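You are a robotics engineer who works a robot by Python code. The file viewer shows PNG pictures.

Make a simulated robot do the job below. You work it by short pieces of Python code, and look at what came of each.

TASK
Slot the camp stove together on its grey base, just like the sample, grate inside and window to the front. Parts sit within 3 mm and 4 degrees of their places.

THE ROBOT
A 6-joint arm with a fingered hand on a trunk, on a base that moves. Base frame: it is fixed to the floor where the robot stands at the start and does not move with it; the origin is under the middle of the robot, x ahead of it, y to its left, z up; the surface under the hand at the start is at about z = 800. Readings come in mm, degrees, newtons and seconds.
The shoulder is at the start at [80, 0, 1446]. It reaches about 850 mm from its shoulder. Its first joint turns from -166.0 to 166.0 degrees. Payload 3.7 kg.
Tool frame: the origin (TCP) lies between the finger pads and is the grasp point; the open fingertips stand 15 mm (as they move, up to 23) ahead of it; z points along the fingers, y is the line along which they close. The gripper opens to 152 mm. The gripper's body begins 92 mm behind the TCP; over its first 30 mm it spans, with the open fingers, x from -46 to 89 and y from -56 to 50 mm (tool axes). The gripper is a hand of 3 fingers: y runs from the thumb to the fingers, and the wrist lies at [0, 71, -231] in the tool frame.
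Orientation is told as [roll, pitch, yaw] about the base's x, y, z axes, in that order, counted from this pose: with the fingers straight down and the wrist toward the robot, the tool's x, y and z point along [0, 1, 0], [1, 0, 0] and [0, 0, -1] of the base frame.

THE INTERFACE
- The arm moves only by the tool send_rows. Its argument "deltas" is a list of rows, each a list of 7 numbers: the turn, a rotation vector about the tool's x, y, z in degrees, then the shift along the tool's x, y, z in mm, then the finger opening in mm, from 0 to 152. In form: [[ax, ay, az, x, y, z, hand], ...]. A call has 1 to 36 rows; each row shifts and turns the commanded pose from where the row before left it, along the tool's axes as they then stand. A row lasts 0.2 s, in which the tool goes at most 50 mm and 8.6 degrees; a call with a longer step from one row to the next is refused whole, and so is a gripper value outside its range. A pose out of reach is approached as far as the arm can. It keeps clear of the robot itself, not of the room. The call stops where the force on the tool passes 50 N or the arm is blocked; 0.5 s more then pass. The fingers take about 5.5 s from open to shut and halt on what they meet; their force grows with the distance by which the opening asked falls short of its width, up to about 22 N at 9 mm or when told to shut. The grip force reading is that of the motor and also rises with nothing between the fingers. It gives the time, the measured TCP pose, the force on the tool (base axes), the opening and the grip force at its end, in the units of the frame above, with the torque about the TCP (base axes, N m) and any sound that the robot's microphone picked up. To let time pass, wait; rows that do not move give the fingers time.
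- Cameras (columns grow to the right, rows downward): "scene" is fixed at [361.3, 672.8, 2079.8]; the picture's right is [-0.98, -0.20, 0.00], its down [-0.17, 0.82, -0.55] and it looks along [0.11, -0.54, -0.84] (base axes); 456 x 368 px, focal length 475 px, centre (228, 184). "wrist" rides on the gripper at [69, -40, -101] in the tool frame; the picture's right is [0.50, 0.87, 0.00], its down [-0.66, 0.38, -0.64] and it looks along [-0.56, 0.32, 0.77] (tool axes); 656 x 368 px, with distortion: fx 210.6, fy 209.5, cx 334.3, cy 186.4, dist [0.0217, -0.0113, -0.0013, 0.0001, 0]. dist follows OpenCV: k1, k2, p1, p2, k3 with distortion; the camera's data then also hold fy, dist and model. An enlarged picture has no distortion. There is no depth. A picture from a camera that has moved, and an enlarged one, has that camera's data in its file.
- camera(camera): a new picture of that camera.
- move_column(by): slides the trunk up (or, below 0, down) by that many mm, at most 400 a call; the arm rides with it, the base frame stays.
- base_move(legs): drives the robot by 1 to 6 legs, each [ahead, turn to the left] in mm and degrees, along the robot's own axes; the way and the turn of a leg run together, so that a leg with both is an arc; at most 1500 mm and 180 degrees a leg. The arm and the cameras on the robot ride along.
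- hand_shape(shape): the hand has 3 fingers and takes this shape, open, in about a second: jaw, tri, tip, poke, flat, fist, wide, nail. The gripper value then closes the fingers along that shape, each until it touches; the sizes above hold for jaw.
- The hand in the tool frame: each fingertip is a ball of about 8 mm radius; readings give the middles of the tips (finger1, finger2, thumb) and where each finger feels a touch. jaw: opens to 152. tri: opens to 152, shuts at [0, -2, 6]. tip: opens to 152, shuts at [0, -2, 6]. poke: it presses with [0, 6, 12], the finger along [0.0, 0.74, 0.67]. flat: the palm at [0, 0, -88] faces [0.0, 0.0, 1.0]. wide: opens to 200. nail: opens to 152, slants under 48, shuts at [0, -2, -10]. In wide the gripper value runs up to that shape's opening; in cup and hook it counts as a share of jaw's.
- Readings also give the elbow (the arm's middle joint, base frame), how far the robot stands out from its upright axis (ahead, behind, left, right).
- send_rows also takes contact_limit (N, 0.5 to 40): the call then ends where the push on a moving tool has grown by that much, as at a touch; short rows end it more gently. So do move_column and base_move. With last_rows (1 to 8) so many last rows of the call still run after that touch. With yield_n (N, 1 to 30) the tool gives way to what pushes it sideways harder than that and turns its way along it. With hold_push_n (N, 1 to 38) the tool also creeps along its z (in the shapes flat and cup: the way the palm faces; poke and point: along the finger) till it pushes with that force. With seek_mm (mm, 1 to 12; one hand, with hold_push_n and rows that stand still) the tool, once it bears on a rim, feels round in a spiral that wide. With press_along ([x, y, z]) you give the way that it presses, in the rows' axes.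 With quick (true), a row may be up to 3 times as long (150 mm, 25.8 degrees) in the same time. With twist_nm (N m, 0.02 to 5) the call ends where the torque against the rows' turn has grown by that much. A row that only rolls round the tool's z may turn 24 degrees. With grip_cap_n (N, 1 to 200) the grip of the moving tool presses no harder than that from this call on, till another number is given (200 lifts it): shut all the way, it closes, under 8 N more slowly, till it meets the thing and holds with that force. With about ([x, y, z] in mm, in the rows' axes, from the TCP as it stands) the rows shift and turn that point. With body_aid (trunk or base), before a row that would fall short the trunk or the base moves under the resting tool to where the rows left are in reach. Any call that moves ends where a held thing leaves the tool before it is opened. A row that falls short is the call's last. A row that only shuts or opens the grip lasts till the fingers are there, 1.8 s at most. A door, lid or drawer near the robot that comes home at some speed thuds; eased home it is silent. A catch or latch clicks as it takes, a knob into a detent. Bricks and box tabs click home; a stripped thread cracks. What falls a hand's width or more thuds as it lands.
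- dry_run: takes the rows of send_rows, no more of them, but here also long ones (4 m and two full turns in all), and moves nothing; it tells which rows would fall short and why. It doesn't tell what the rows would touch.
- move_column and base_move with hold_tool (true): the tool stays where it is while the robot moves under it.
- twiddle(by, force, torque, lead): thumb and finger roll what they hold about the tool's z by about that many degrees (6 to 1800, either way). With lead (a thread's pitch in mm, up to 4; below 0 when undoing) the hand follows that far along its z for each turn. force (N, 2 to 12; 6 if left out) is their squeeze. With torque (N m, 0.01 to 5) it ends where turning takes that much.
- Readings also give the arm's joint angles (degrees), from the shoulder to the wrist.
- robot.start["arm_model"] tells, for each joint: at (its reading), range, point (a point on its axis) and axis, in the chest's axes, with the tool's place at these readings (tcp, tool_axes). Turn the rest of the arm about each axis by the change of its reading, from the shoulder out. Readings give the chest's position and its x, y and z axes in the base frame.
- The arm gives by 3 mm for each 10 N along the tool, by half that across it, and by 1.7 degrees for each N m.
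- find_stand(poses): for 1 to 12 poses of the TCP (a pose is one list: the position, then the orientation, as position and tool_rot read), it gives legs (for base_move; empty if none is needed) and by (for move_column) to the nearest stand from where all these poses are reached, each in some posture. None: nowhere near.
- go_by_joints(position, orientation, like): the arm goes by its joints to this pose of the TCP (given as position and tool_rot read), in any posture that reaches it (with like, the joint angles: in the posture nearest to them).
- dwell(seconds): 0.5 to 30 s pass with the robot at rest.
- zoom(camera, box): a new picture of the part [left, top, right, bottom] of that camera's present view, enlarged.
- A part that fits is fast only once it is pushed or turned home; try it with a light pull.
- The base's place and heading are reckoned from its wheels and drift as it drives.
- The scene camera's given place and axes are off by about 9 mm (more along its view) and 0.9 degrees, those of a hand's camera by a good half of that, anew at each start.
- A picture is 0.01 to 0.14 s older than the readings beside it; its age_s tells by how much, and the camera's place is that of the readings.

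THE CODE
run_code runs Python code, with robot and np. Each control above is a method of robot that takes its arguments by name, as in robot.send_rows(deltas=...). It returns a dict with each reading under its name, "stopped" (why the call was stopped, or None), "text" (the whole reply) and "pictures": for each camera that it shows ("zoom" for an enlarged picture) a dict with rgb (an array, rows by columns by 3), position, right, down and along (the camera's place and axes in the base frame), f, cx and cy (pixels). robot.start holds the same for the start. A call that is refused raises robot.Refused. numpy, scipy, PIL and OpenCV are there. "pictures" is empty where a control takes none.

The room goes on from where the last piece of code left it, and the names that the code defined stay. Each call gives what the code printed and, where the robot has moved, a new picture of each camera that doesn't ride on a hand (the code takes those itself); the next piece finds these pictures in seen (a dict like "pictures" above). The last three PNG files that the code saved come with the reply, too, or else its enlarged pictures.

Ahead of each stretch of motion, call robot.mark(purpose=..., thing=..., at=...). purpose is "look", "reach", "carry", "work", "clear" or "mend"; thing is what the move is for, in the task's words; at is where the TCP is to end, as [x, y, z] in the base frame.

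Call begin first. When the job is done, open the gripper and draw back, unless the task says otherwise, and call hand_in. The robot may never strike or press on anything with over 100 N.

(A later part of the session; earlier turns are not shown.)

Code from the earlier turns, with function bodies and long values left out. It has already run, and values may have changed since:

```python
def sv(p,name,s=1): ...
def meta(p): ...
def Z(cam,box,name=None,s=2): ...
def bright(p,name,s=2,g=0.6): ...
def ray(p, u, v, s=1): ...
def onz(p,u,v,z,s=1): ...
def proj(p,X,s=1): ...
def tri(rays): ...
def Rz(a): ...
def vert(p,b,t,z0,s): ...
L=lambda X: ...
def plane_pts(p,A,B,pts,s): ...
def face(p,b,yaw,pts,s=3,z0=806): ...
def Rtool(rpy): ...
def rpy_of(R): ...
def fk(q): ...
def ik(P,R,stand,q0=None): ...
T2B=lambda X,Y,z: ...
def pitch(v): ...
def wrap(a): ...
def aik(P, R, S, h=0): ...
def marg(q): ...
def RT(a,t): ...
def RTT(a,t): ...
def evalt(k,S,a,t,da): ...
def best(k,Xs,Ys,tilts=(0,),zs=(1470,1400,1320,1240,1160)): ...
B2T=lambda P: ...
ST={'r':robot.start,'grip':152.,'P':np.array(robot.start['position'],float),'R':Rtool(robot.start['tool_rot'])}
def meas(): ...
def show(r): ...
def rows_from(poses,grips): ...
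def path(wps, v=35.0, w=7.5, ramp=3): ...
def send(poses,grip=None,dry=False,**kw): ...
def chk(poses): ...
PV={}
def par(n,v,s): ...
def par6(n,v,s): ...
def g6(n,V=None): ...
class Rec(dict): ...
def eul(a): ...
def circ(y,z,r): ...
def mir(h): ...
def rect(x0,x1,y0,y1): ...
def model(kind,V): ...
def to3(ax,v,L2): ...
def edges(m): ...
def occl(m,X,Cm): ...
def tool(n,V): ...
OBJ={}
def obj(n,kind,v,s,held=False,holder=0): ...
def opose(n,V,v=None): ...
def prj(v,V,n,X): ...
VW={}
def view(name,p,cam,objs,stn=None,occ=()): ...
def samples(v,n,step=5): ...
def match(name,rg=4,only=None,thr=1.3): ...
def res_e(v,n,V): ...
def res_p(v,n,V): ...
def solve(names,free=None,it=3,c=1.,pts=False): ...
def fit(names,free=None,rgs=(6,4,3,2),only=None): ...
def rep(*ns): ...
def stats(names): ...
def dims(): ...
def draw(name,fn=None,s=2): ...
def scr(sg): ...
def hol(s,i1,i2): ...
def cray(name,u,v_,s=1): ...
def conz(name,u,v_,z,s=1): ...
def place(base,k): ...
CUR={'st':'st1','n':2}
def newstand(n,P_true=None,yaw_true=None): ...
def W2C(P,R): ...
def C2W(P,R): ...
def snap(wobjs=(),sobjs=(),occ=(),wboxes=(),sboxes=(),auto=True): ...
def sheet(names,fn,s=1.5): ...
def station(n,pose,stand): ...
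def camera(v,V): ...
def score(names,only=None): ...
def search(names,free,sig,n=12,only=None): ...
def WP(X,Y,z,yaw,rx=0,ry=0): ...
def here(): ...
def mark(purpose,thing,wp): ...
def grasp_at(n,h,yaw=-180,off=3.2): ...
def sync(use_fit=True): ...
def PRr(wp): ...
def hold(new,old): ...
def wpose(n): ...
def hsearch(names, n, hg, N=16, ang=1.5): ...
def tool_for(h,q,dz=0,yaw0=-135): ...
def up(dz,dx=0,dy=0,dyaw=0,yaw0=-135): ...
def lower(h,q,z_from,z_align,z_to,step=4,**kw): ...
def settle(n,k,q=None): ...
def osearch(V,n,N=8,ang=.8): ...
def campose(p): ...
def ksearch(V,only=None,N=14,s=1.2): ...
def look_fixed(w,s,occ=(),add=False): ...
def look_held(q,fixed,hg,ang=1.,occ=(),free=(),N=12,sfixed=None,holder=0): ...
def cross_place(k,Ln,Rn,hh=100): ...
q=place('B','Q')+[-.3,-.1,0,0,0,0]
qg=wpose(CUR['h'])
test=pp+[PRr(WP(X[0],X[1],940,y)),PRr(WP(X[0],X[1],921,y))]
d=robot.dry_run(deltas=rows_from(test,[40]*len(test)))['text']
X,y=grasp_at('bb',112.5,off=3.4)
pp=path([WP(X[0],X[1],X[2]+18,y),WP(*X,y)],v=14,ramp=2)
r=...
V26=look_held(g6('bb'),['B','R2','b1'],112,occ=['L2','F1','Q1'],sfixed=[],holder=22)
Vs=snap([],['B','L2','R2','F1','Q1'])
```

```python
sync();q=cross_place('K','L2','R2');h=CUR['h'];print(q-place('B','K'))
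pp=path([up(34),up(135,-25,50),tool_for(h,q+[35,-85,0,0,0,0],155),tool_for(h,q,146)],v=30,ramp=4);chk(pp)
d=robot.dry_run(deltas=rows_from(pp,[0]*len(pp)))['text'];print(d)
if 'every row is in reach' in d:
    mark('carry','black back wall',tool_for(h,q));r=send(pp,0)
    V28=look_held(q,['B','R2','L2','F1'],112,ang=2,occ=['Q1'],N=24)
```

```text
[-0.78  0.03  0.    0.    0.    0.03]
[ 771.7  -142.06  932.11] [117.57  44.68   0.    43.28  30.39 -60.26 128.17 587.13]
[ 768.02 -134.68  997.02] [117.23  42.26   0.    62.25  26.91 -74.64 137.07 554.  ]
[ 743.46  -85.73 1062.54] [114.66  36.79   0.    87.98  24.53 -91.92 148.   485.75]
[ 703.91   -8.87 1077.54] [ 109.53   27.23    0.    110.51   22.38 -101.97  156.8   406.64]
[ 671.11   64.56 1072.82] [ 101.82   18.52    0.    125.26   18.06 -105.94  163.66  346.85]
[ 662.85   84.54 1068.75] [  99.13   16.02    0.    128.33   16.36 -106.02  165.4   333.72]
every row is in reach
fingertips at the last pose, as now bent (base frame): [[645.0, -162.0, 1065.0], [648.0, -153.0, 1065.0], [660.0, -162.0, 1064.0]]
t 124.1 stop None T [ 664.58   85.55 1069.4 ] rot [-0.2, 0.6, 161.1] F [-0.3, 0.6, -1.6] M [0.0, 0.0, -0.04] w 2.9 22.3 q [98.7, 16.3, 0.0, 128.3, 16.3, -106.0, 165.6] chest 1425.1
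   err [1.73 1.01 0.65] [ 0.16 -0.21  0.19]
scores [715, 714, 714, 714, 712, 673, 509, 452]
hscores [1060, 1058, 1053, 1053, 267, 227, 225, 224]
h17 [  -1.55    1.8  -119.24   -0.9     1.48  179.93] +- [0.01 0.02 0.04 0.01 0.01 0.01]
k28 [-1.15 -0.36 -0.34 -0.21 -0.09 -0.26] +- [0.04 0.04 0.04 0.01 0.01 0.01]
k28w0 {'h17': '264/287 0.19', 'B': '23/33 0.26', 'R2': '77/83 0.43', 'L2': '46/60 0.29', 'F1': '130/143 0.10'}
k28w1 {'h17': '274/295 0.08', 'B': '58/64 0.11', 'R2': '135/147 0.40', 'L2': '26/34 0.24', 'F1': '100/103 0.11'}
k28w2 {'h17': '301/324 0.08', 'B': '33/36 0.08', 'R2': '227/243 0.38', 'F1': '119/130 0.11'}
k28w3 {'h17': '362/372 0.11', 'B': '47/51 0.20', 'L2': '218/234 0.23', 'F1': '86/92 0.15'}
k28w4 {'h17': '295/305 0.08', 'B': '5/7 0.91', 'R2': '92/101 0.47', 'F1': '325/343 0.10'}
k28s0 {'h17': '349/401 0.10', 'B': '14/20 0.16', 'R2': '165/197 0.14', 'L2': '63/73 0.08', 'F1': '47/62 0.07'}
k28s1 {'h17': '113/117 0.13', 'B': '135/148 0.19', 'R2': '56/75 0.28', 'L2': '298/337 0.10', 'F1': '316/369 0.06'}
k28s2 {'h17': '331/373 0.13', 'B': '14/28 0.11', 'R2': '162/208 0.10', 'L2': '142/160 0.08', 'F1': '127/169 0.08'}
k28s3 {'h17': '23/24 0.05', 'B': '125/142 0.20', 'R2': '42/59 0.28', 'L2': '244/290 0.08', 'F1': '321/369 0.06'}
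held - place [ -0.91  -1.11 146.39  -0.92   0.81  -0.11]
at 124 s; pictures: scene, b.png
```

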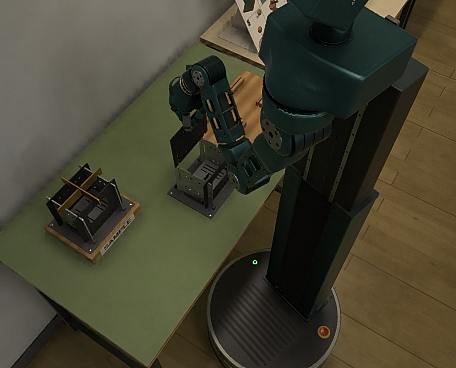

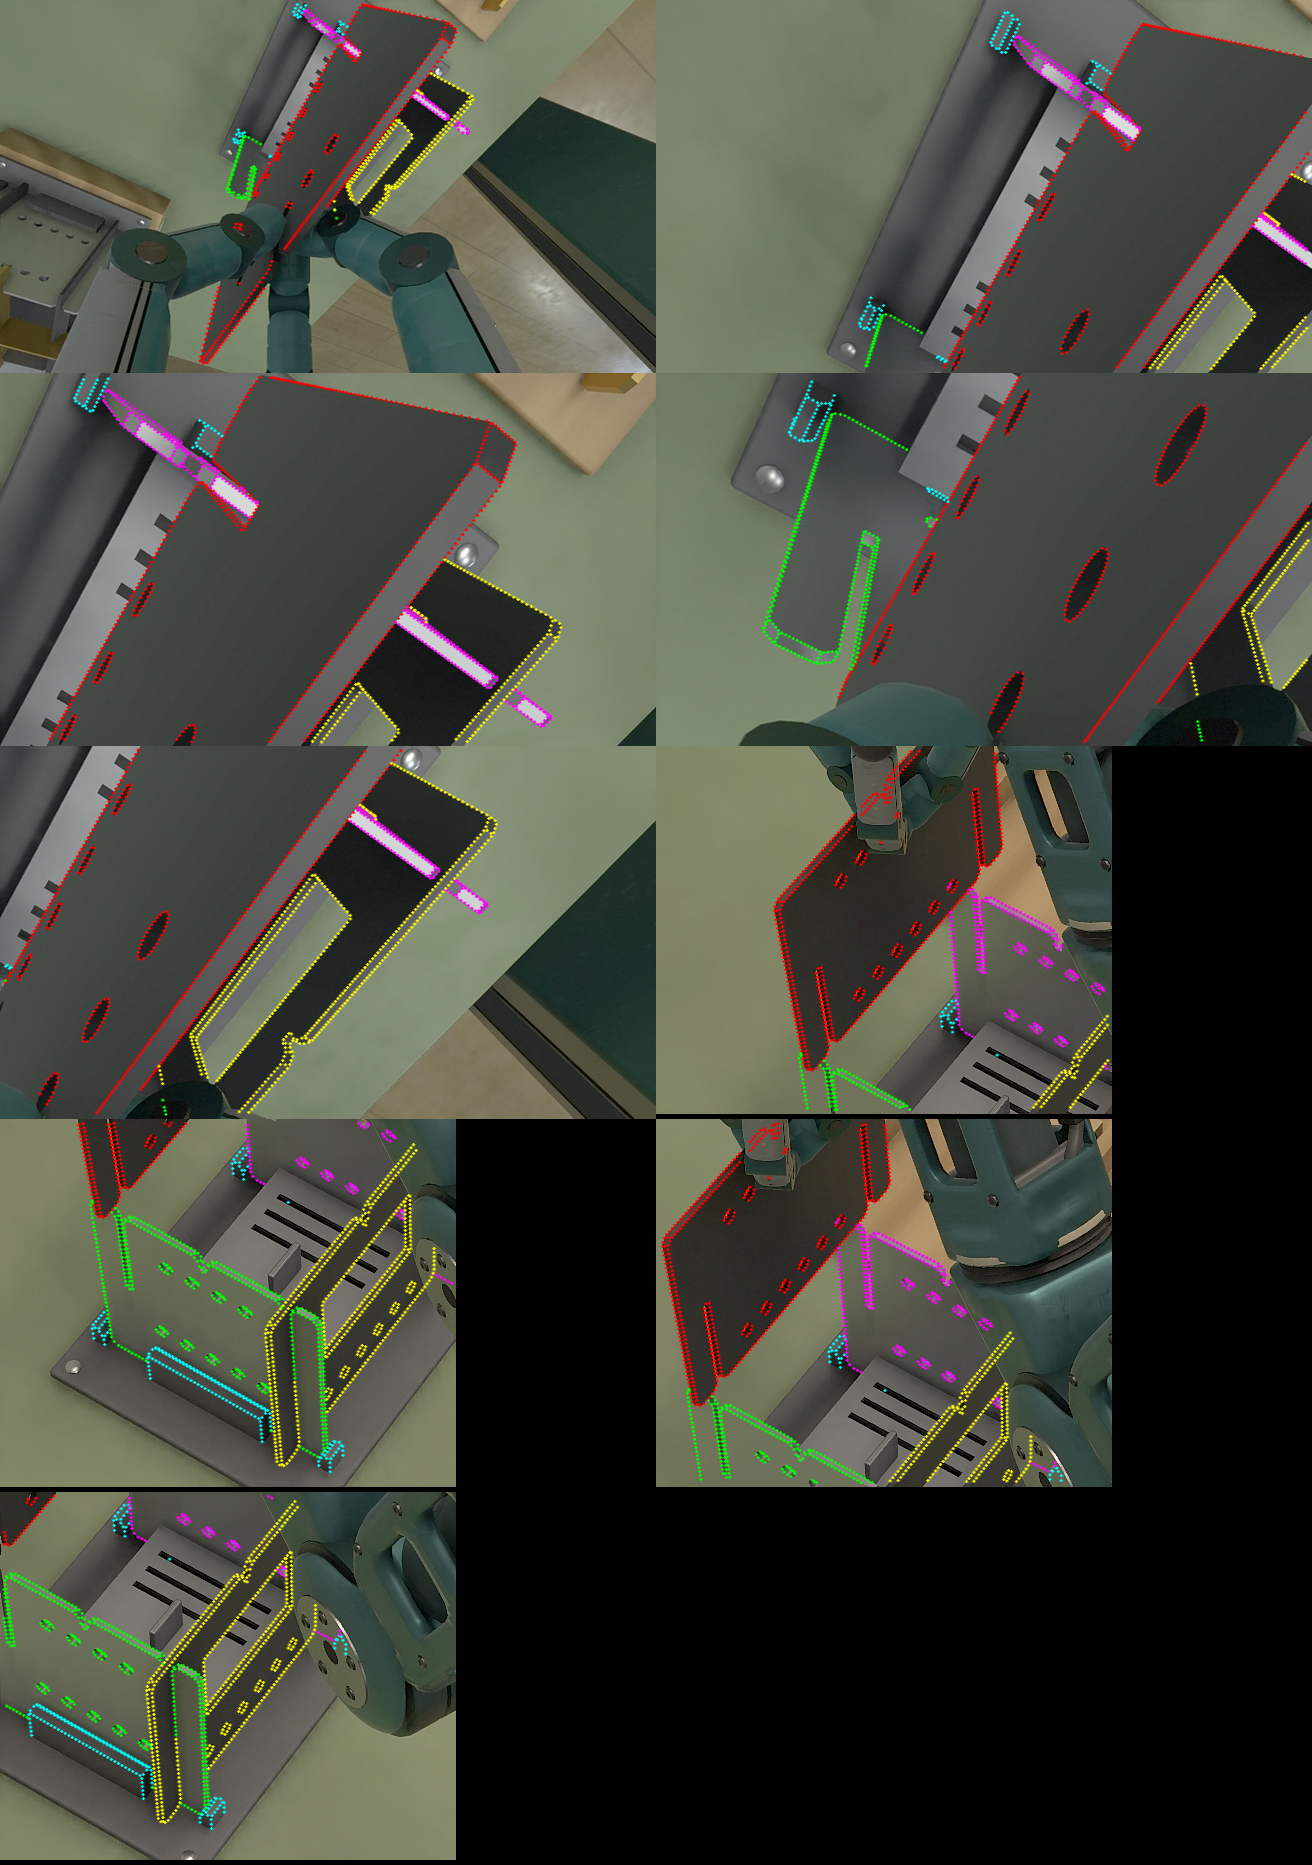

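```python
_sheet=sheet
def sheet(names,fn,s=1): _sheet([k for k in names if 'w' in k][:2]+[k for k in names if 's' in k][:2],fn,s)
r=lower(CUR['h'],q,146.4,135,74,step=4.8,contact_limit=5)
V29=look_held(q,['B','R2','L2','F1'],112,occ=['Q1'],N=16)
```

```text
t 127.6 stop None T [662.49  84.85 996.8 ] rot [-1.4, 1.1, 161.0] F [0.2, 0.0, -2.9] M [0.01, 0.04, 0.0] w 2.9 21.6 q [99.8, 7.9, 0.0, 120.4, 17.4, -90.4, 161.0] chest 1425.1
   err [-0.22  0.5   0.16] [0.48 0.41 0.08]
scores [962, 959, 958, 956, 956, 956, 954, 951]
hscores [1025, 1024, 1024, 1024, 1023, 1023, 1022, 1022]
h18 [  -1.5     2.12 -119.38   -1.05    1.49  179.93] +- [0.02 0.03 0.05 0.02 0.01 0.01]
k29 [-0.4  -0.32 -0.6  -0.14 -0.08 -0.13] +- [0.03 0.02 0.03 0.01 0.01 0.01]
k29w0 {'h18': '253/277 0.11', 'B': '18/30 0.13', 'R2': '128/141 0.42', 'L2': '57/72 0.21', 'F1': '171/175 0.11'}
k29w1 {'h18': '297/309 0.08', 'B': '64/67 0.14', 'R2': '243/263 0.38', 'L2': '20/24 0.22', 'F1': '108/118 0.15'}
k29w2 {'h18': '326/347 0.09', 'B': '30/35 0.10', 'R2': '274/297 0.36', 'F1': '185/203 0.11'}
k29w3 {'h18': '231/264 0.12', 'B': '23/25 0.15', 'L2': '155/174 0.25', 'F1': '182/206 0.16'}
k29w4 {'h18': '255/279 0.13', 'B': '20/31 0.17', 'R2': '141/150 0.43', 'L2': '95/110 0.20', 'F1': '271/290 0.10'}
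k29s0 {'h18': '275/332 0.11', 'B': '26/35 0.22', 'R2': '115/139 0.22', 'L2': '193/213 0.20', 'F1': '182/206 0.06'}
k29s1 {'h18': '157/186 0.09', 'B': '136/160 0.17', 'R2': '46/82 0.36', 'L2': '268/303 0.20', 'F1': '310/362 0.07'}
k29s2 {'h18': '198/254 0.12', 'B': '14/35 0.18', 'R2': '123/172 0.17', 'L2': '157/176 0.22', 'F1': '218/249 0.06'}
k29s3 {'h18': '69/84 0.09', 'B': '121/149 0.20', 'R2': '47/80 0.40', 'L2': '240/274 0.19', 'F1': '317/362 0.07'}
held - place [-1.32  0.6  73.4   0.2   0.32 -0.05]
at 128 s; pictures: scene, b.png
```

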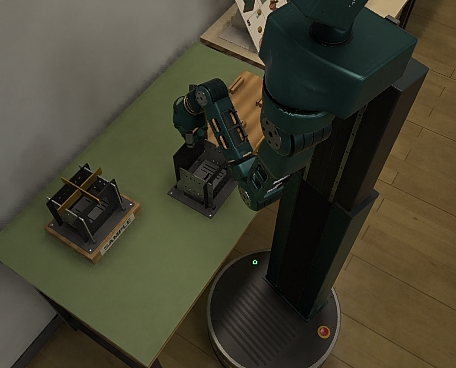

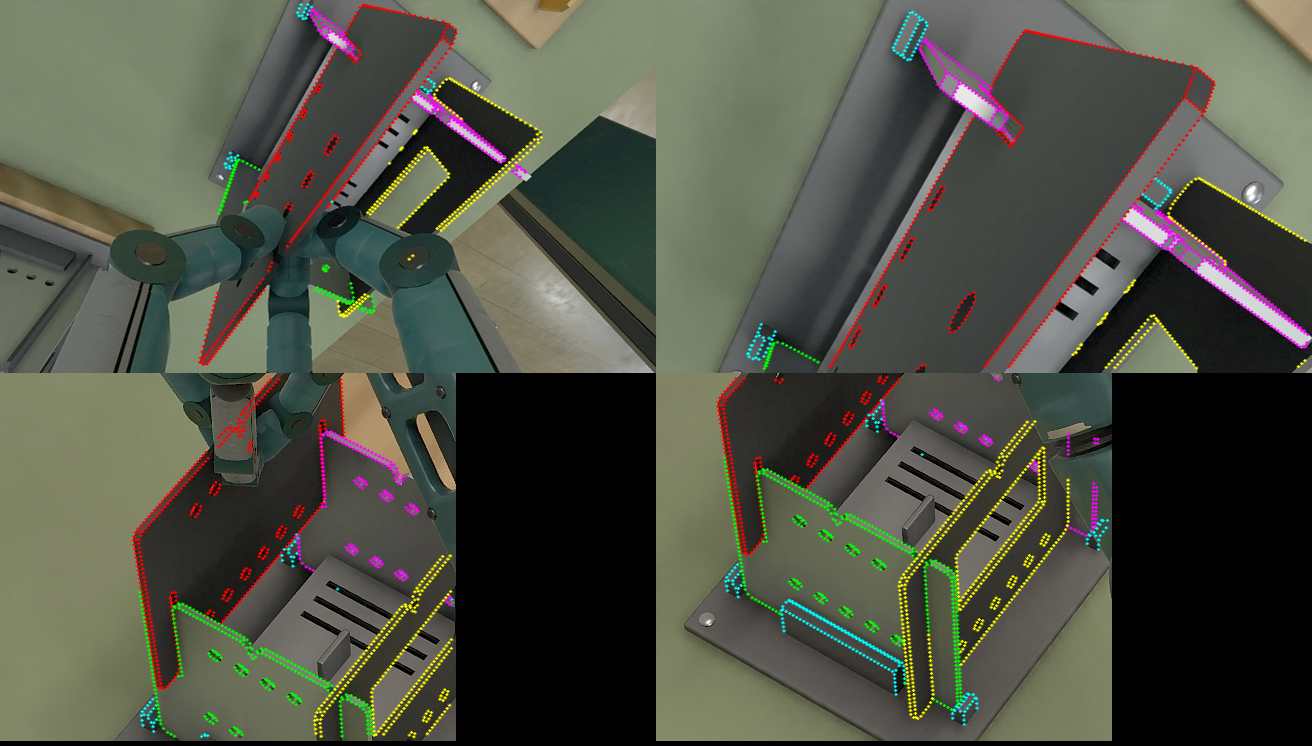

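```python
r=lower(CUR['h'],q+[.8,0,0,0,0,0],73.4,65,-1.8,step=4.6,contact_limit=4.5)
V30=look_held(place('B','K'),['B','R2','L2','F1'],112,occ=['Q1'],N=16)
```

```text
t 131.8 stop stopped in row 17: the force on the tool changed by as much as was asked; the commanded pose now lies on the row's line, as far along as the tool got T [666.54  84.91 922.5 ] rot [-0.7, 2.0, 161.0] F [0.5, 1.3, -1.3] M [-0.03, 0.01, 0.03] w 2.9 22.2 q [99.7, 2.9, 0.0, 109.4, 18.0, -74.2, 155.7] chest 1425.1
   err [0. 0. 0.] [0. 0. 0.]
scores [512, 487, 462, 448, 427, 390, 331, 317]
hscores [534, 508, 505, 505, 498, 494, 489, 479]
h19 [  -0.89    1.42 -119.64   -0.71    1.75  179.91] +- [0.02 0.06 0.08 0.03 0.01 0.02]
k30 [-0.76 -0.91 -0.55  0.06  0.43  0.35] +- [0.03 0.01 0.05 0.01 0.02 0.01]
k30w0 {'h19': '234/256 0.13', 'B': '53/63 0.58', 'R2': '209/273 0.30', 'L2': '42/90 1.58', 'F1': '111/168 0.39'}
k30w1 {'h19': '327/344 0.07', 'B': '69/117 0.38', 'R2': '255/348 0.47', 'L2': '4/13 0.19', 'F1': '55/81 0.46'}
k30w2 {'h19': '255/282 0.07', 'B': '45/69 0.44', 'R2': '306/399 0.39', 'F1': '88/144 0.32'}
k30w3 {'h19': '108/131 0.12', 'B': '16/21 0.38', 'L2': '106/230 1.28', 'F1': '54/147 1.04'}
k30w4 {'h19': '188/204 0.08', 'B': '27/39 0.29', 'R2': '201/246 0.37', 'L2': '61/139 1.00', 'F1': '160/239 0.47'}
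k30s0 {'h19': '137/203 0.83', 'B': '99/109 0.25', 'R2': '28/54 0.80', 'L2': '186/272 0.56', 'F1': '81/186 1.72'}
k30s1 {'h19': '77/108 0.89', 'B': '118/128 0.21', 'R2': '3/4 1.35', 'L2': '179/279 0.58', 'F1': '122/323 1.79'}
k30s2 {'h19': '60/74 0.78', 'B': '122/136 0.25', 'R2': '23/43 0.93', 'L2': '172/270 0.55', 'F1': '136/333 1.78'}
held - place [ 1.8  -0.24 -1.09  0.07  0.18  0.42]
at 132 s; pictures: scene, b.png
```

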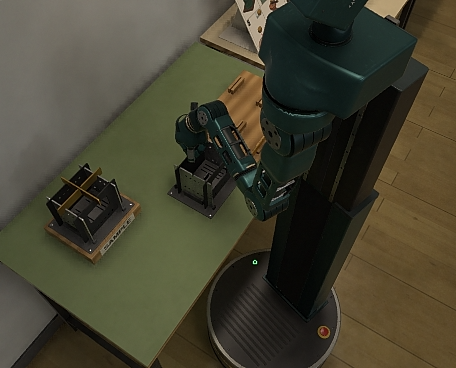

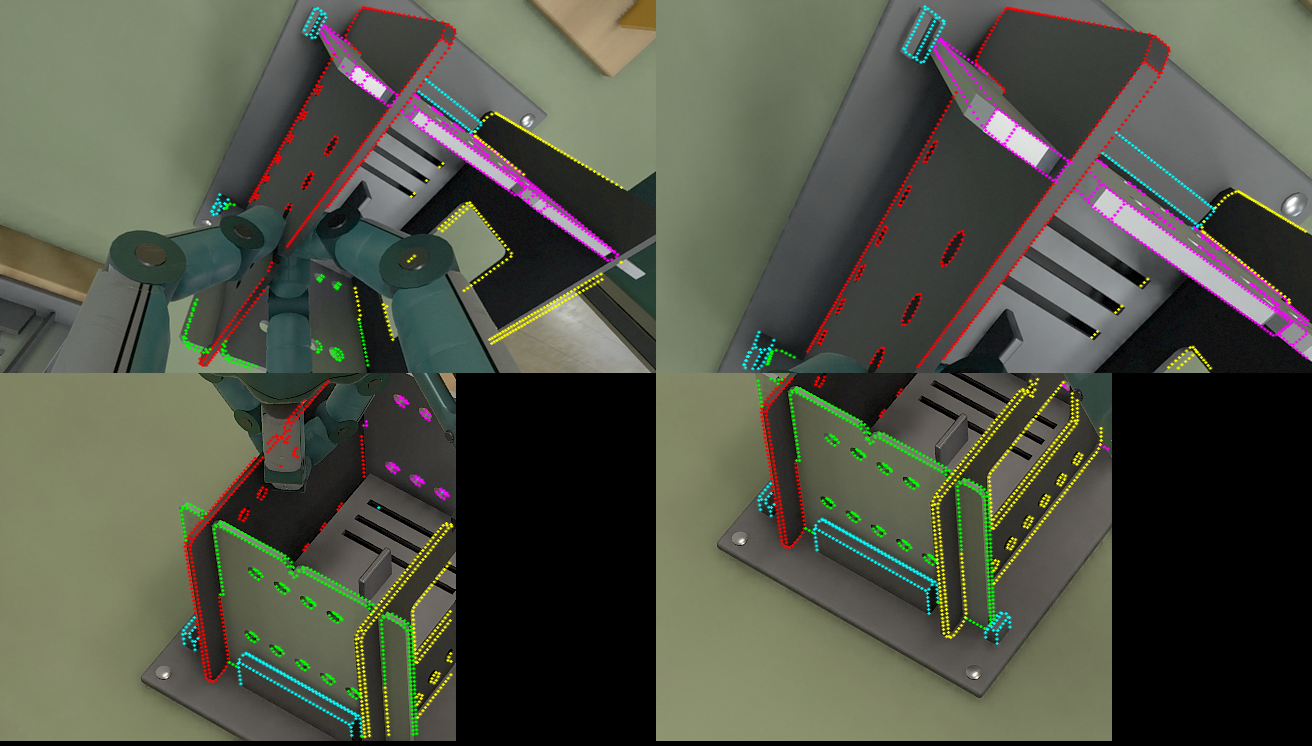

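```python
NOW={'L':'L2','R':'R2','F':'F1','Q':'Q1'};GEN=[3]
def renew(V=()):
    g=GEN[0];GEN[0]+=1;mp={}
    for k,o in list(NOW.items()):
        n=f'{k}{g}';q=g6(o);obj(n,OBJ[o]['kind'],q,[1.5,1.5,.5,.3,1,.6]);mp[o]=n;NOW[k]=n
    for v in V:
        for f in('objs','occ'): VW[v][f]=[mp.get(o,o) for o in VW[v][f]]
        VW[v]['m']={}
def remeasure(V,extra=()):
    Vs=[v for v in V if VW[v]['cam']=='scene'];os_=[n for n in NOW.values() if any(n in VW[v]['objs'] for v in Vs)]
    for n in os_: search(Vs,{n},{n:[.8,.6,.1,.05,.3,.2]},6,only=[n])
    ksearch(V,['B']+list(NOW.values()))
    fit(V,{CUR['k'],*NOW.values(),*extra},(6,4,3,2,2));stats(V);report()
def report():
    for k,n in NOW.items():
        d=g6(n)-place('B',k);d[5]=wrap(d[5]);P,R=opose(n,PV);hh={'Q':1,'U':15,'V':15}.get(k,65);print(n,d,'centre off',(P+R@[0,0,hh]-place('B',k)[:3]-[0,0,hh]))
renew(V30);remeasure(V30,[CUR['h']]);print(wpose(CUR['h'])-place('B','K'));sheet(V30,'b.png')
```

```text
scores [451, 450, 449, 449, 447, 430]
scores [61, 61, 60, 60, 59, 59]
scores [388, 387, 387, 387, 153, 152]
scores [1120, 1119, 1116, 1107, 1101, 1091, 1084, 1003]
k30w0 {'h19': '237/258 0.12', 'B': '54/62 0.18', 'R3': '233/262 0.28', 'L3': '90/102 0.11', 'F3': '146/172 0.14'}
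k30w1 {'h19': '335/345 0.07', 'B': '100/110 0.16', 'R3': '306/338 0.28', 'L3': '12/12 0.20', 'F3': '72/82 0.10'}
k30w2 {'h19': '259/283 0.08', 'B': '60/64 0.08', 'R3': '349/386 0.29', 'F3': '138/156 0.15'}
k30w3 {'h19': '111/134 0.12', 'B': '16/21 0.34', 'L3': '224/240 0.07', 'F3': '133/158 0.08'}
k30w4 {'h19': '191/205 0.07', 'B': '29/36 0.12', 'R3': '196/218 0.30', 'L3': '133/148 0.11', 'F3': '219/255 0.13'}
k30s0 {'h19': '163/203 0.09', 'B': '100/109 0.25', 'R3': '45/55 0.21', 'L3': '277/297 0.11', 'F3': '163/194 0.07'}
k30s1 {'h19': '100/106 0.07', 'B': '118/128 0.21', 'R3': '4/5 0.45', 'L3': '279/302 0.12', 'F3': '287/321 0.07'}
k30s2 {'h19': '67/75 0.08', 'B': '123/136 0.25', 'R3': '27/41 0.32', 'L3': '249/270 0.11', 'F3': '294/333 0.07'}
L3 [ 0.81 -0.33 -0.04  0.03 -0.   -0.14] centre off [ 0.85 -0.33 -0.04]
R3 [ 1.42 -0.8  -0.   -0.17  0.22 -0.05] centre off [ 1.22 -0.56 -0.  ]
F3 [ 0.07 -0.46 -0.08  0.02  0.17 -0.  ] centre off [ 0.26 -0.48 -0.08]
Q3 [-0.08 -0.69  0.92  0.02 -0.03 -0.27] centre off [-0.08 -0.69  0.92]
[ 1.34 -0.91 -0.21  0.03 -0.1  -0.02]
at 132 s; pictures: b.png
```

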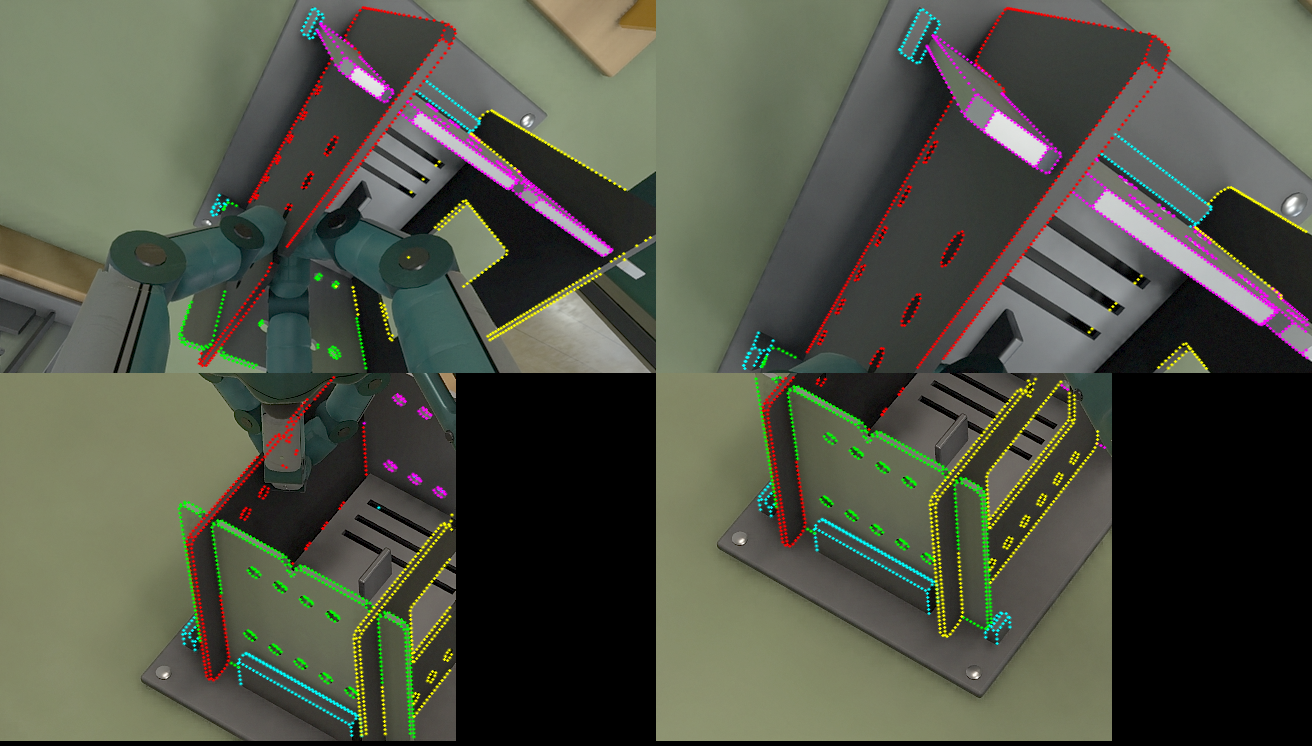

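```python
qk=wpose(CUR['h']);sync();robot.mark(purpose='clear',thing='black back wall',at=[float(v) for v in ST['P']+[0,0,40]])
g=PRr(up(0,-.8,.5));r=send([g,g],[0,36])
settle('K1','K',qk);NOW['K']='K1'
def grasp_off(n,h,dy,off=3.4):
    X,y=grasp_at(n,h,off=off);return X+opose(n,PV)[1]@[0,dy,0],y
X,y=grasp_off('b1',22,11)
pp=path([up(42),WP(640,20,978,y),WP(570,-95,935,y),WP(X[0],X[1],X[2]+28,y)],v=32);chk(pp)
d=robot.dry_run(deltas=rows_from(pp,[36]*len(pp)))['text'];print(d)
if 'every row is in reach' in d:
    mark('reach','long brass bar',WP(*X,y));r=send(pp,36)
    renew()
    V31=snap(['b1','B',NOW['R'],NOW['F']],['B']+list(NOW.values()),occ=['b2']);remeasure(V31);rep(CUR['k']);sheet(V31,'b.png');print(tool(CUR['k'],PV)[0],X)
    bright(VW[V31[0]]['p'],'a.png')
```

```text
t 133.3 stop None T [665.22  84.72 923.1 ] rot [-0.7, 1.9, 161.0] F [1.0, -0.8, 0.4] M [-0.01, 0.02, 0.0] w 35.3 0.0 q [99.9, 2.7, 0.0, 109.5, 18.1, -74.2, 155.5] chest 1425.1
   err [1.38 0.83 0.58] [-0.02 -0.01  0.08]
[663.85  83.89 932.91] [100.1    3.01   0.   111.13  17.85 -76.04 156.32 404.25]
[643.26  39.98 977.19] [108.05   6.94   0.   117.    20.98 -88.87 152.77 381.  ]
[597.37 -39.4  963.52] [124.1    8.47   0.   111.77  29.32 -91.47 138.86 401.76]
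[ 560.88 -109.36  916.01] [135.86  11.78   0.    96.45  34.4  -86.95 123.43 457.94]
[ 551.87 -138.36  861.84] [139.21  14.75   0.    80.39  36.43 -78.17 113.09 508.5 ]
[ 551.87 -138.36  861.84] [139.21  14.75   0.    80.39  36.43 -78.17 113.09 508.5 ]
would fall short: row 10, 11, 12, 13 (row 10: the arm would meet the robot's body; short by 31.0 mm and 0.0 degrees; no clear posture reaches the last pose from here; it does with the base -100.0 mm ahead and 0.0 to the left; it does with the tool turned by [-7.0, 13.0, 0.0] degrees about the base axes; with body_aid the robot looks for a place from which the rows are in reach)
fingertips at the last pose, as now bent (base frame): [[446.0, -344.0, 856.0], [461.0, -303.0, 856.0], [491.0, -337.0, 856.0]]
at 133 s; pictures: scene
```

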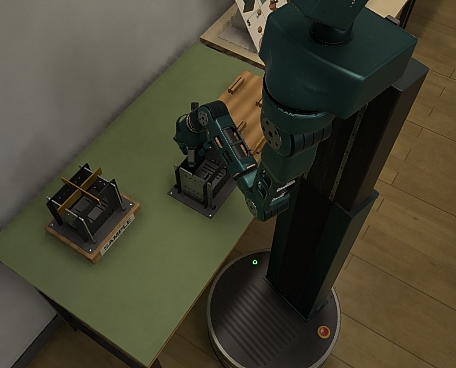

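```python
sync(False);mark('reach','long brass bar',WP(*X,y))
r=send(path([up(40),WP(655,60,985,y+15)],v=30,ramp=2),36)
r=robot.base_move(legs=[[0,-20]]);ST['r']=r;show(r);print(r['robot x, y, heading']);newstand('st3');renew()
V31=snap(['b1','B']+[NOW[k] for k in 'RFK'],['B']+list(NOW.values()),occ=['b2']);k=CUR['k']
search([v for v in V31 if 'w' in v],{'st3',k},{'st3':[2.5,2.5,0,0,0,.4]},20);remeasure(V31,['st3']);rep(k,'st3');sheet(V31,'b.png')
sync();pp=path([WP(585,-105,940,y),WP(X[0],X[1],X[2]+28,y)],v=32);chk(pp);send(pp+[PRr(WP(*X,y))],dry=True)
```

```text
t 134.8 stop None T [649.62  64.81 986.1 ] rot [-0.2, -0.2, 175.9] F [-0.1, 0.0, -0.2] M [-0.05, 0.0, 0.02] w 35.5 0.0 q [105.8, 8.8, 0.0, 116.9, 27.9, -95.3, 143.8] chest 1425.1
   err [-0.49 -0.87  1.15] [0.13 0.26 0.02]
t 136.4 stop None T [604.2  -61.03 986.  ] rot [-0.1, -0.1, 155.1] F [-0.5, -0.3, -0.4] M [-0.01, -0.01, 0.01] w 35.5 0.0 q [105.9, 8.8, 0.0, 116.9, 27.9, -95.2, 143.8] chest 1425.1
[310.2, 13.1, 34.4]
scores [812, 811, 811, 810, 809, 804, 803, 790]
scores [775, 775, 775, 774, 774, 773]
scores [589, 578, 577, 556, 553, 553]
scores [1015, 1015, 1015, 1015, 1014, 1014]
scores [544, 544, 544, 544, 543, 543]
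scores [560, 555, 555, 554, 554, 553]
scores [894, 893, 893, 893, 892, 892, 892, 892]
k31w0 {'b1': '189/193 0.14'}
k31w1 {'b1': '11/12 0.17', 'B': '113/135 0.23', 'R4': '236/293 0.09', 'F4': '95/128 0.09', 'K4': '111/124 0.14'}
k31w2 {'B': '125/145 0.29', 'R4': '245/323 0.13', 'F4': '84/118 0.10', 'K4': '103/118 0.15'}
k31w3 {'B': '45/61 0.20', 'R4': '160/208 0.11', 'F4': '185/209 0.11', 'K4': '35/42 0.24'}
k31w4 {'B': '115/135 0.24', 'R4': '229/291 0.12', 'F4': '96/124 0.12', 'K4': '108/122 0.13'}
k31s0 {'B': '138/152 0.22', 'L4': '251/306 0.11', 'R4': '106/129 0.12', 'F4': '353/382 0.06', 'Q4': '258/263 0.18', 'K4': '178/190 0.07'}
k31s1 {'B': '123/134 0.23', 'L4': '259/306 0.10', 'R4': '32/42 0.13', 'F4': '336/364 0.06', 'Q4': '258/263 0.17', 'K4': '152/168 0.08'}
k31s2 {'B': '20/24 0.12', 'L4': '134/155 0.10', 'R4': '234/286 0.10', 'F4': '260/281 0.06', 'Q4': '259/263 0.18', 'K4': '178/197 0.07'}
k31s3 {'B': '113/122 0.27', 'L4': '202/254 0.10', 'R4': '169/210 0.12', 'F4': '342/369 0.07', 'Q4': '225/231 0.21', 'K4': '170/190 0.09'}
k31s4 {'B': '105/118 0.25', 'L4': '230/283 0.09', 'R4': '206/256 0.12', 'F4': '342/372 0.06', 'Q4': '259/263 0.17', 'K4': '223/253 0.08'}
k31s5 {'B': '66/68 0.26', 'L4': '214/263 0.11', 'R4': '184/208 0.11', 'F4': '295/316 0.06', 'Q4': '229/233 0.20', 'K4': '231/259 0.07'}
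L4 [ 0.82 -0.39  0.03  0.02  0.03 -0.13] centre off [ 0.84 -0.36  0.03]
R4 [ 0.79 -0.28  0.2   0.01  0.   -0.07] centre off [ 0.8  -0.28  0.2 ]
F4 [ 0.03 -0.46  0.14 -0.02  0.14 -0.  ] centre off [ 0.19 -0.44  0.14]
Q4 [-0.04 -0.7   0.92  0.02  0.03 -0.26] centre off [-0.04 -0.7   0.92]
K4 [ 1.38 -0.88 -0.06  0.05 -0.42  0.05] centre off [ 0.9  -0.94 -0.06]
k31 [ 0.    0.   -0.61  0.01  0.06  0.  ] +- [0.55 0.55 0.28 0.05 0.04 0.12]
st3 [ 5.38 -3.5  -0.18  0.01  0.01 -0.91] +- [0.63 0.57 0.26 0.04 0.04 0.12]
[600.77 -68.42 978.76] [107.52   8.73   0.   115.08  29.32 -94.68 140.75 388.7 ]
[ 571.91 -116.39  916.55] [116.63   9.81   0.    99.28  34.89 -88.45 122.76 448.12]
[ 550.42 -139.56  862.12] [121.37  10.85   0.    85.97  36.96 -81.22 111.78 491.98]
[ 550.42 -139.56  862.12] [121.37  10.85   0.    85.97  36.96 -81.22 111.78 491.98]
8 every row is in reach
fingertips at the last pose, as now bent (base frame): [[445.0, -344.0, 828.0], [460.0, -302.0, 828.0], [490.0, -336.0, 828.0]]
at 136 s; pictures: scene, b.png
```

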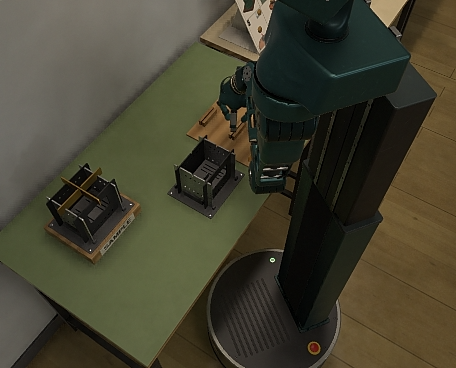

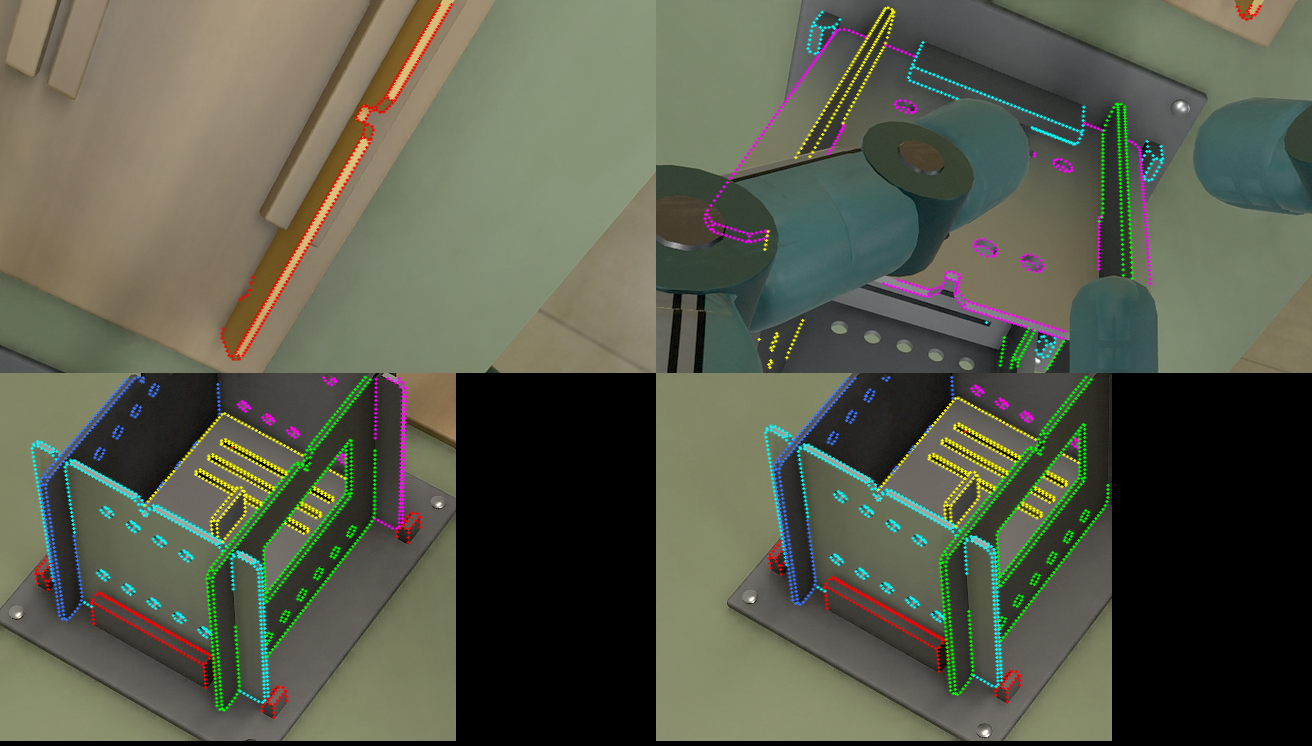

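```python
r=send(path([WP(585,-105,940,y),WP(X[0],X[1],X[2]+20,y)],v=30),36)
V32=look_fixed(['b1','B',NOW['R'],NOW['F']],['b1'],occ=['b2']+[NOW[k] for k in 'LKQ']);print(tool(CUR['k'],PV)[0],X)
bright(VW[V32[0]]['p'],'a.png')
```

```text
t 138.5 stop None T [ 549.78 -139.97  855.6 ] rot [0.1, -0.1, 160.6] F [-0.1, 0.9, -0.5] M [0.0, -0.01, 0.02] w 35.5 0.1 q [121.5, 10.7, 0.0, 84.8, 37.1, -80.1, 110.9] chest 1425.1
   err [-0.64 -0.41  1.48] [-0.09  0.1   0.01]
scores [519, 519, 519, 519, 518, 515, 514, 512]
k32w0 {'b1': '193/198 0.11'}
k32w1 {'B': '126/205 0.24', 'R4': '120/203 0.14', 'F4': '132/139 0.09'}
k32w2 {'b1': '9/10 0.08', 'B': '47/92 0.20', 'R4': '388/510 0.12', 'F4': '72/93 0.11'}
k32w3 {'B': '42/89 0.16', 'R4': '119/257 0.11', 'F4': '97/131 0.11'}
k32s0 {}
k32 [-1.28  0.49 -1.02 -0.03 -0.16 -0.09] +- [0.06 0.05 0.17 0.06 0.02 0.02]
[ 550.58 -141.83  854.38] [ 552.49 -141.94  833.91]
at 138 s; pictures: scene, b.png, a.png
```

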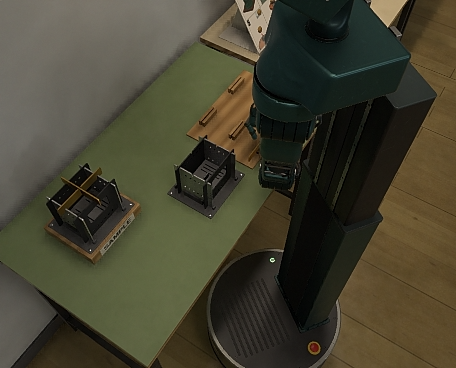

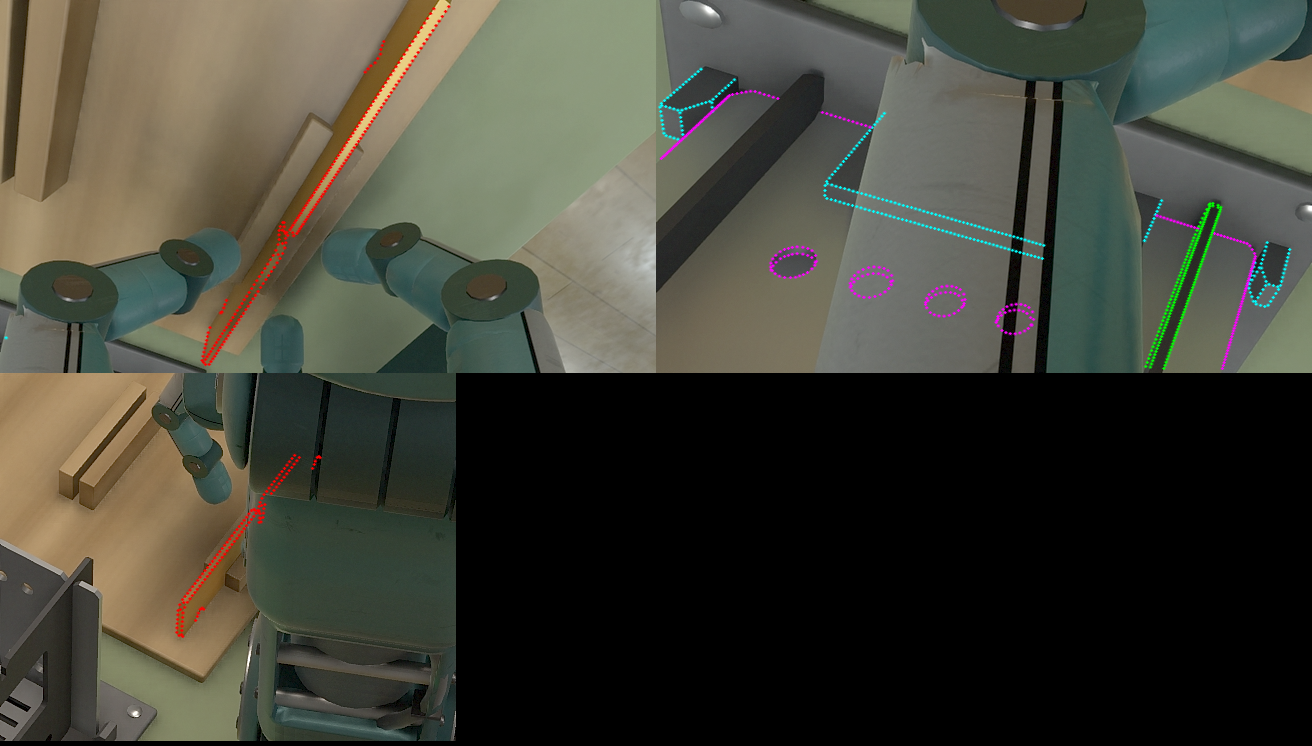

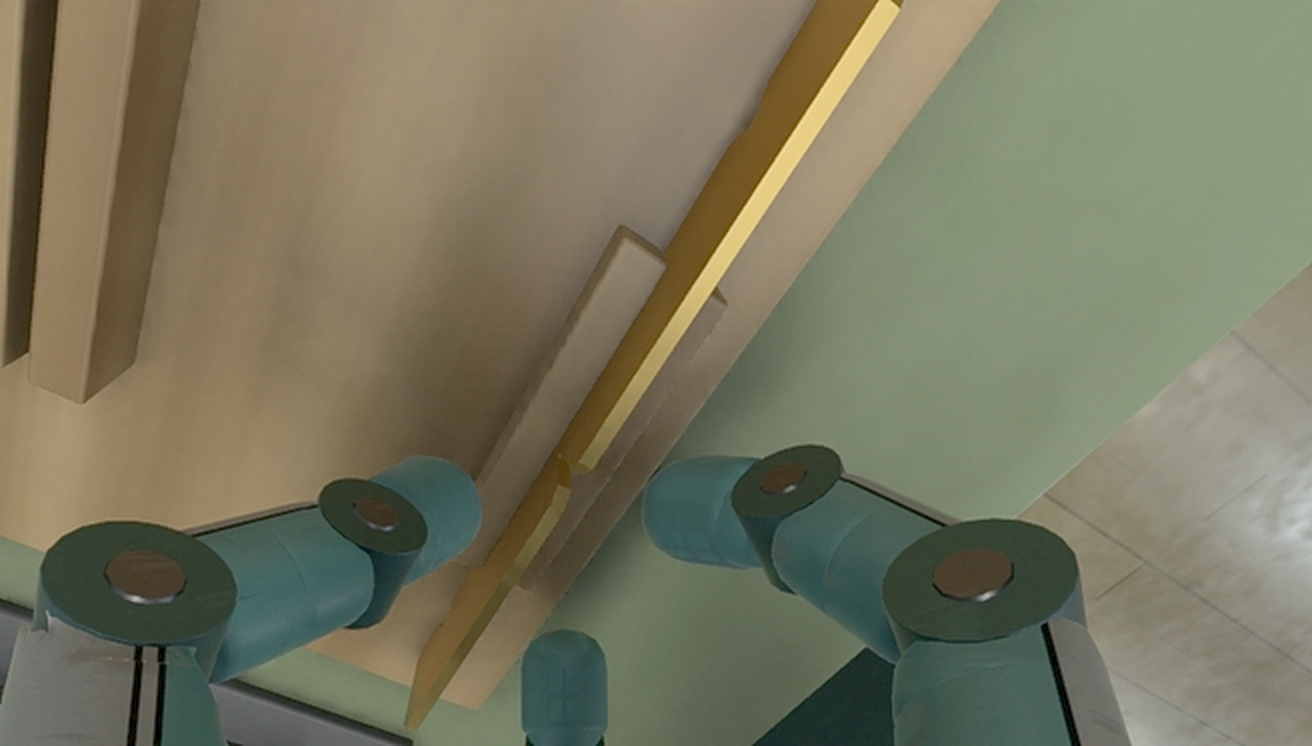

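```python
Hh,e=tri([cray('a1',628,567,2),cray(V32[0],623,234,2)]);print(Hh,e,Hh[2]-PV['b1.2'])
if Hh[2]-PV['b1.2']<13:
    sync();pp=path([WP(X[0],X[1],X[2]+12,y),WP(*X,y)],v=8,ramp=2)
    r=send(pp+pp[-1:],[36]*(len(pp)-1)+[30,0]);print(r['fingertips'],r.get('touch'))
    if r['finger_force']<18: r=send(pp[-1:],0)
    CUR['h']='b1';V33=look_held(g6('b1'),['B',NOW['R'],NOW['F']],22,occ=[NOW[k] for k in 'LKQ'],sfixed=[],holder=12,N=16,ang=2)
```

```text
[ 568.34 -192.45  817.14] [np.float64(0.4074826737698631), np.float64(0.4074826737699484)] 11.524881916691015
t 140.5 stop None T [ 550.59 -139.02  833.3 ] rot [0.1, -0.2, 160.6] F [-5.6, 1.7, 1.4] M [0.03, 0.05, -0.01] w 21.4 22.5 q [121.0, 11.3, 0.0, 79.4, 37.3, -75.9, 108.4] chest 1423.7
   err [ 0.17  0.55 -0.82] [-0.1   0.2   0.01]
[[5.7, 2.7, 0.3], [-5.2, 2.8, 0.4], [-0.2, -11.2, 1.2]] [None, None, [-0.4, -6.0, 1.7]]
scores [290, 290, 288, 288, 288, 288, 288, 287]
hscores [95, 94, 94, 94, 94, 94, 91, 59]
h20 [ -3.58  11.   -27.22   0.01   2.73 180.15] +- [0.14 0.21 0.34 0.26 0.22 0.08]
k33 [-0.31 -0.56 -0.02 -0.05 -0.   -0.15] +- [0.13 0.09 0.18 0.06 0.02 0.05]
k33w0 {'h20': '169/173 0.12'}
k33w1 {'B': '139/221 0.31', 'R4': '139/227 0.13', 'F4': '15/19 0.20'}
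k33w2 {'B': '66/122 0.28', 'R4': '315/442 0.12'}
k33w3 {'R4': '53/122 0.30'}
k33s0 {'h20': '59/100 0.08'}
held - place [-0.   -0.07  0.26 -0.11  2.74  0.  ]
at 141 s; pictures: scene, b.png
```

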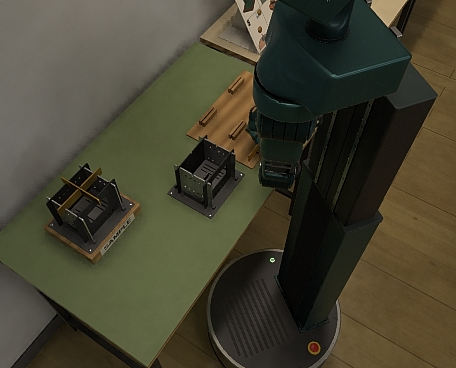

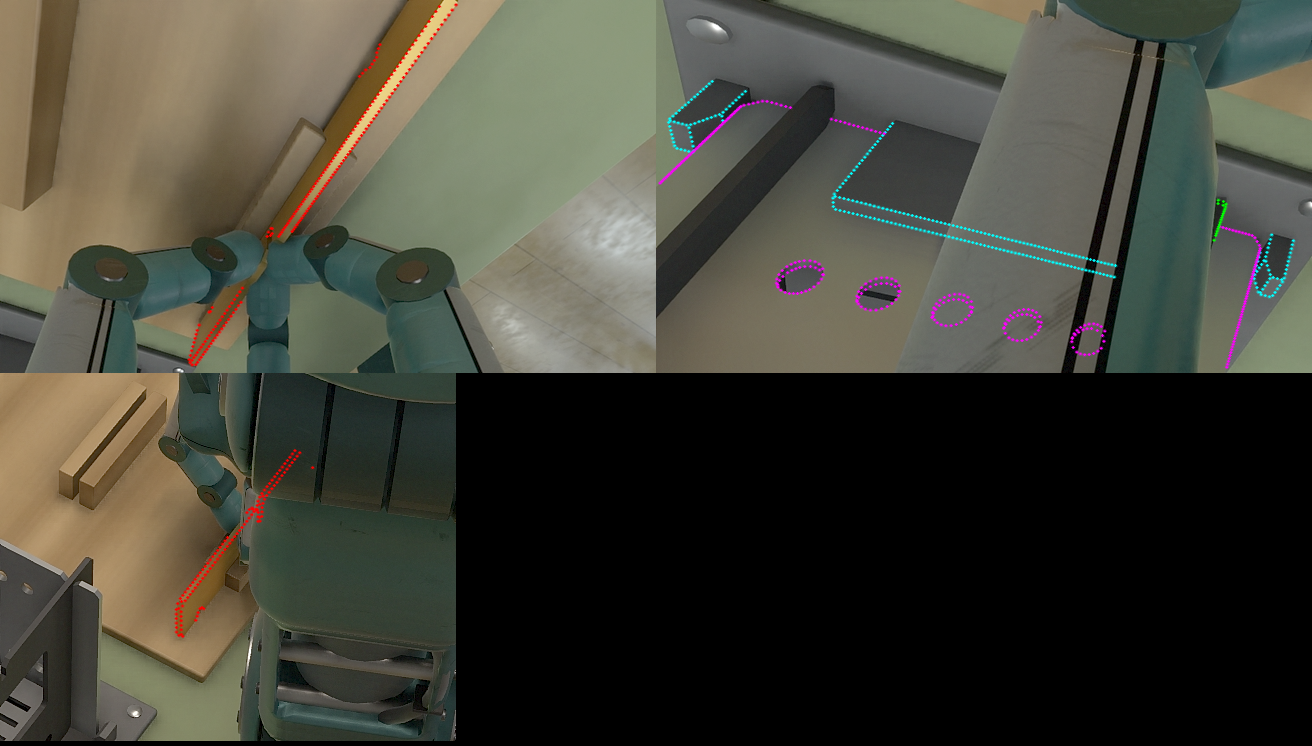

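```python
sync();X,y=grasp_off('b1',23.4,11,off=3.3);mark('mend','long brass bar',WP(*X,y));g=PRr(WP(*X,y));print(tool(CUR['k'],PV)[0],X)
r=send([(ST['P'],ST['R']),g,g],[30,30,30]);print(r['fingertips'],r.get('touch'))
V34=snap(['b1','B',NOW['R'],NOW['F']],[],occ=['b2']+[NOW[k] for k in 'LKQ'],wboxes=[[270,130,400,204]]);ksearch(V34);print(tool(CUR['k'],PV)[0],X);stats(V34);draw(V34[0],'a.png')
```

```text
[ 552.36 -141.96  833.08] [ 552.6  -141.94  835.31]
t 143.0 stop None T [ 552.91 -140.59  835.8 ] rot [-0.1, 0.2, 160.9] F [-0.4, 0.5, 0.5] M [0.03, 0.01, 0.02] w 31.0 0.1 q [121.2, 11.6, 0.0, 79.3, 38.0, -76.6, 108.0] chest 1423.1
   err [ 2.38 -1.03  0.28] [ 0.11 -0.19  0.31]
[[19.5, 10.7, 6.3], [-20.5, 10.9, 5.9], [0.4, -22.9, 6.6]] [None, [-18.5, 10.9, 14.9], None]
scores [568, 567, 567, 567, 566, 565, 565, 536]
[ 554.22 -142.75  834.92] [ 552.6  -141.94  835.31]
k34w0 {'b1': '204/217 0.09'}
k34w1 {'b1': '187/193 0.12'}
k34w2 {'B': '120/208 0.27', 'R4': '136/219 0.16', 'F4': '113/118 0.14'}
k34w3 {'B': '60/113 0.24', 'R4': '310/430 0.12', 'F4': '52/86 0.21'}
k34w4 {'b1': '6/8 0.15', 'B': '49/119 0.22', 'R4': '100/198 0.13', 'F4': '88/129 0.18'}
at 143 s; pictures: scene, a.png
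```

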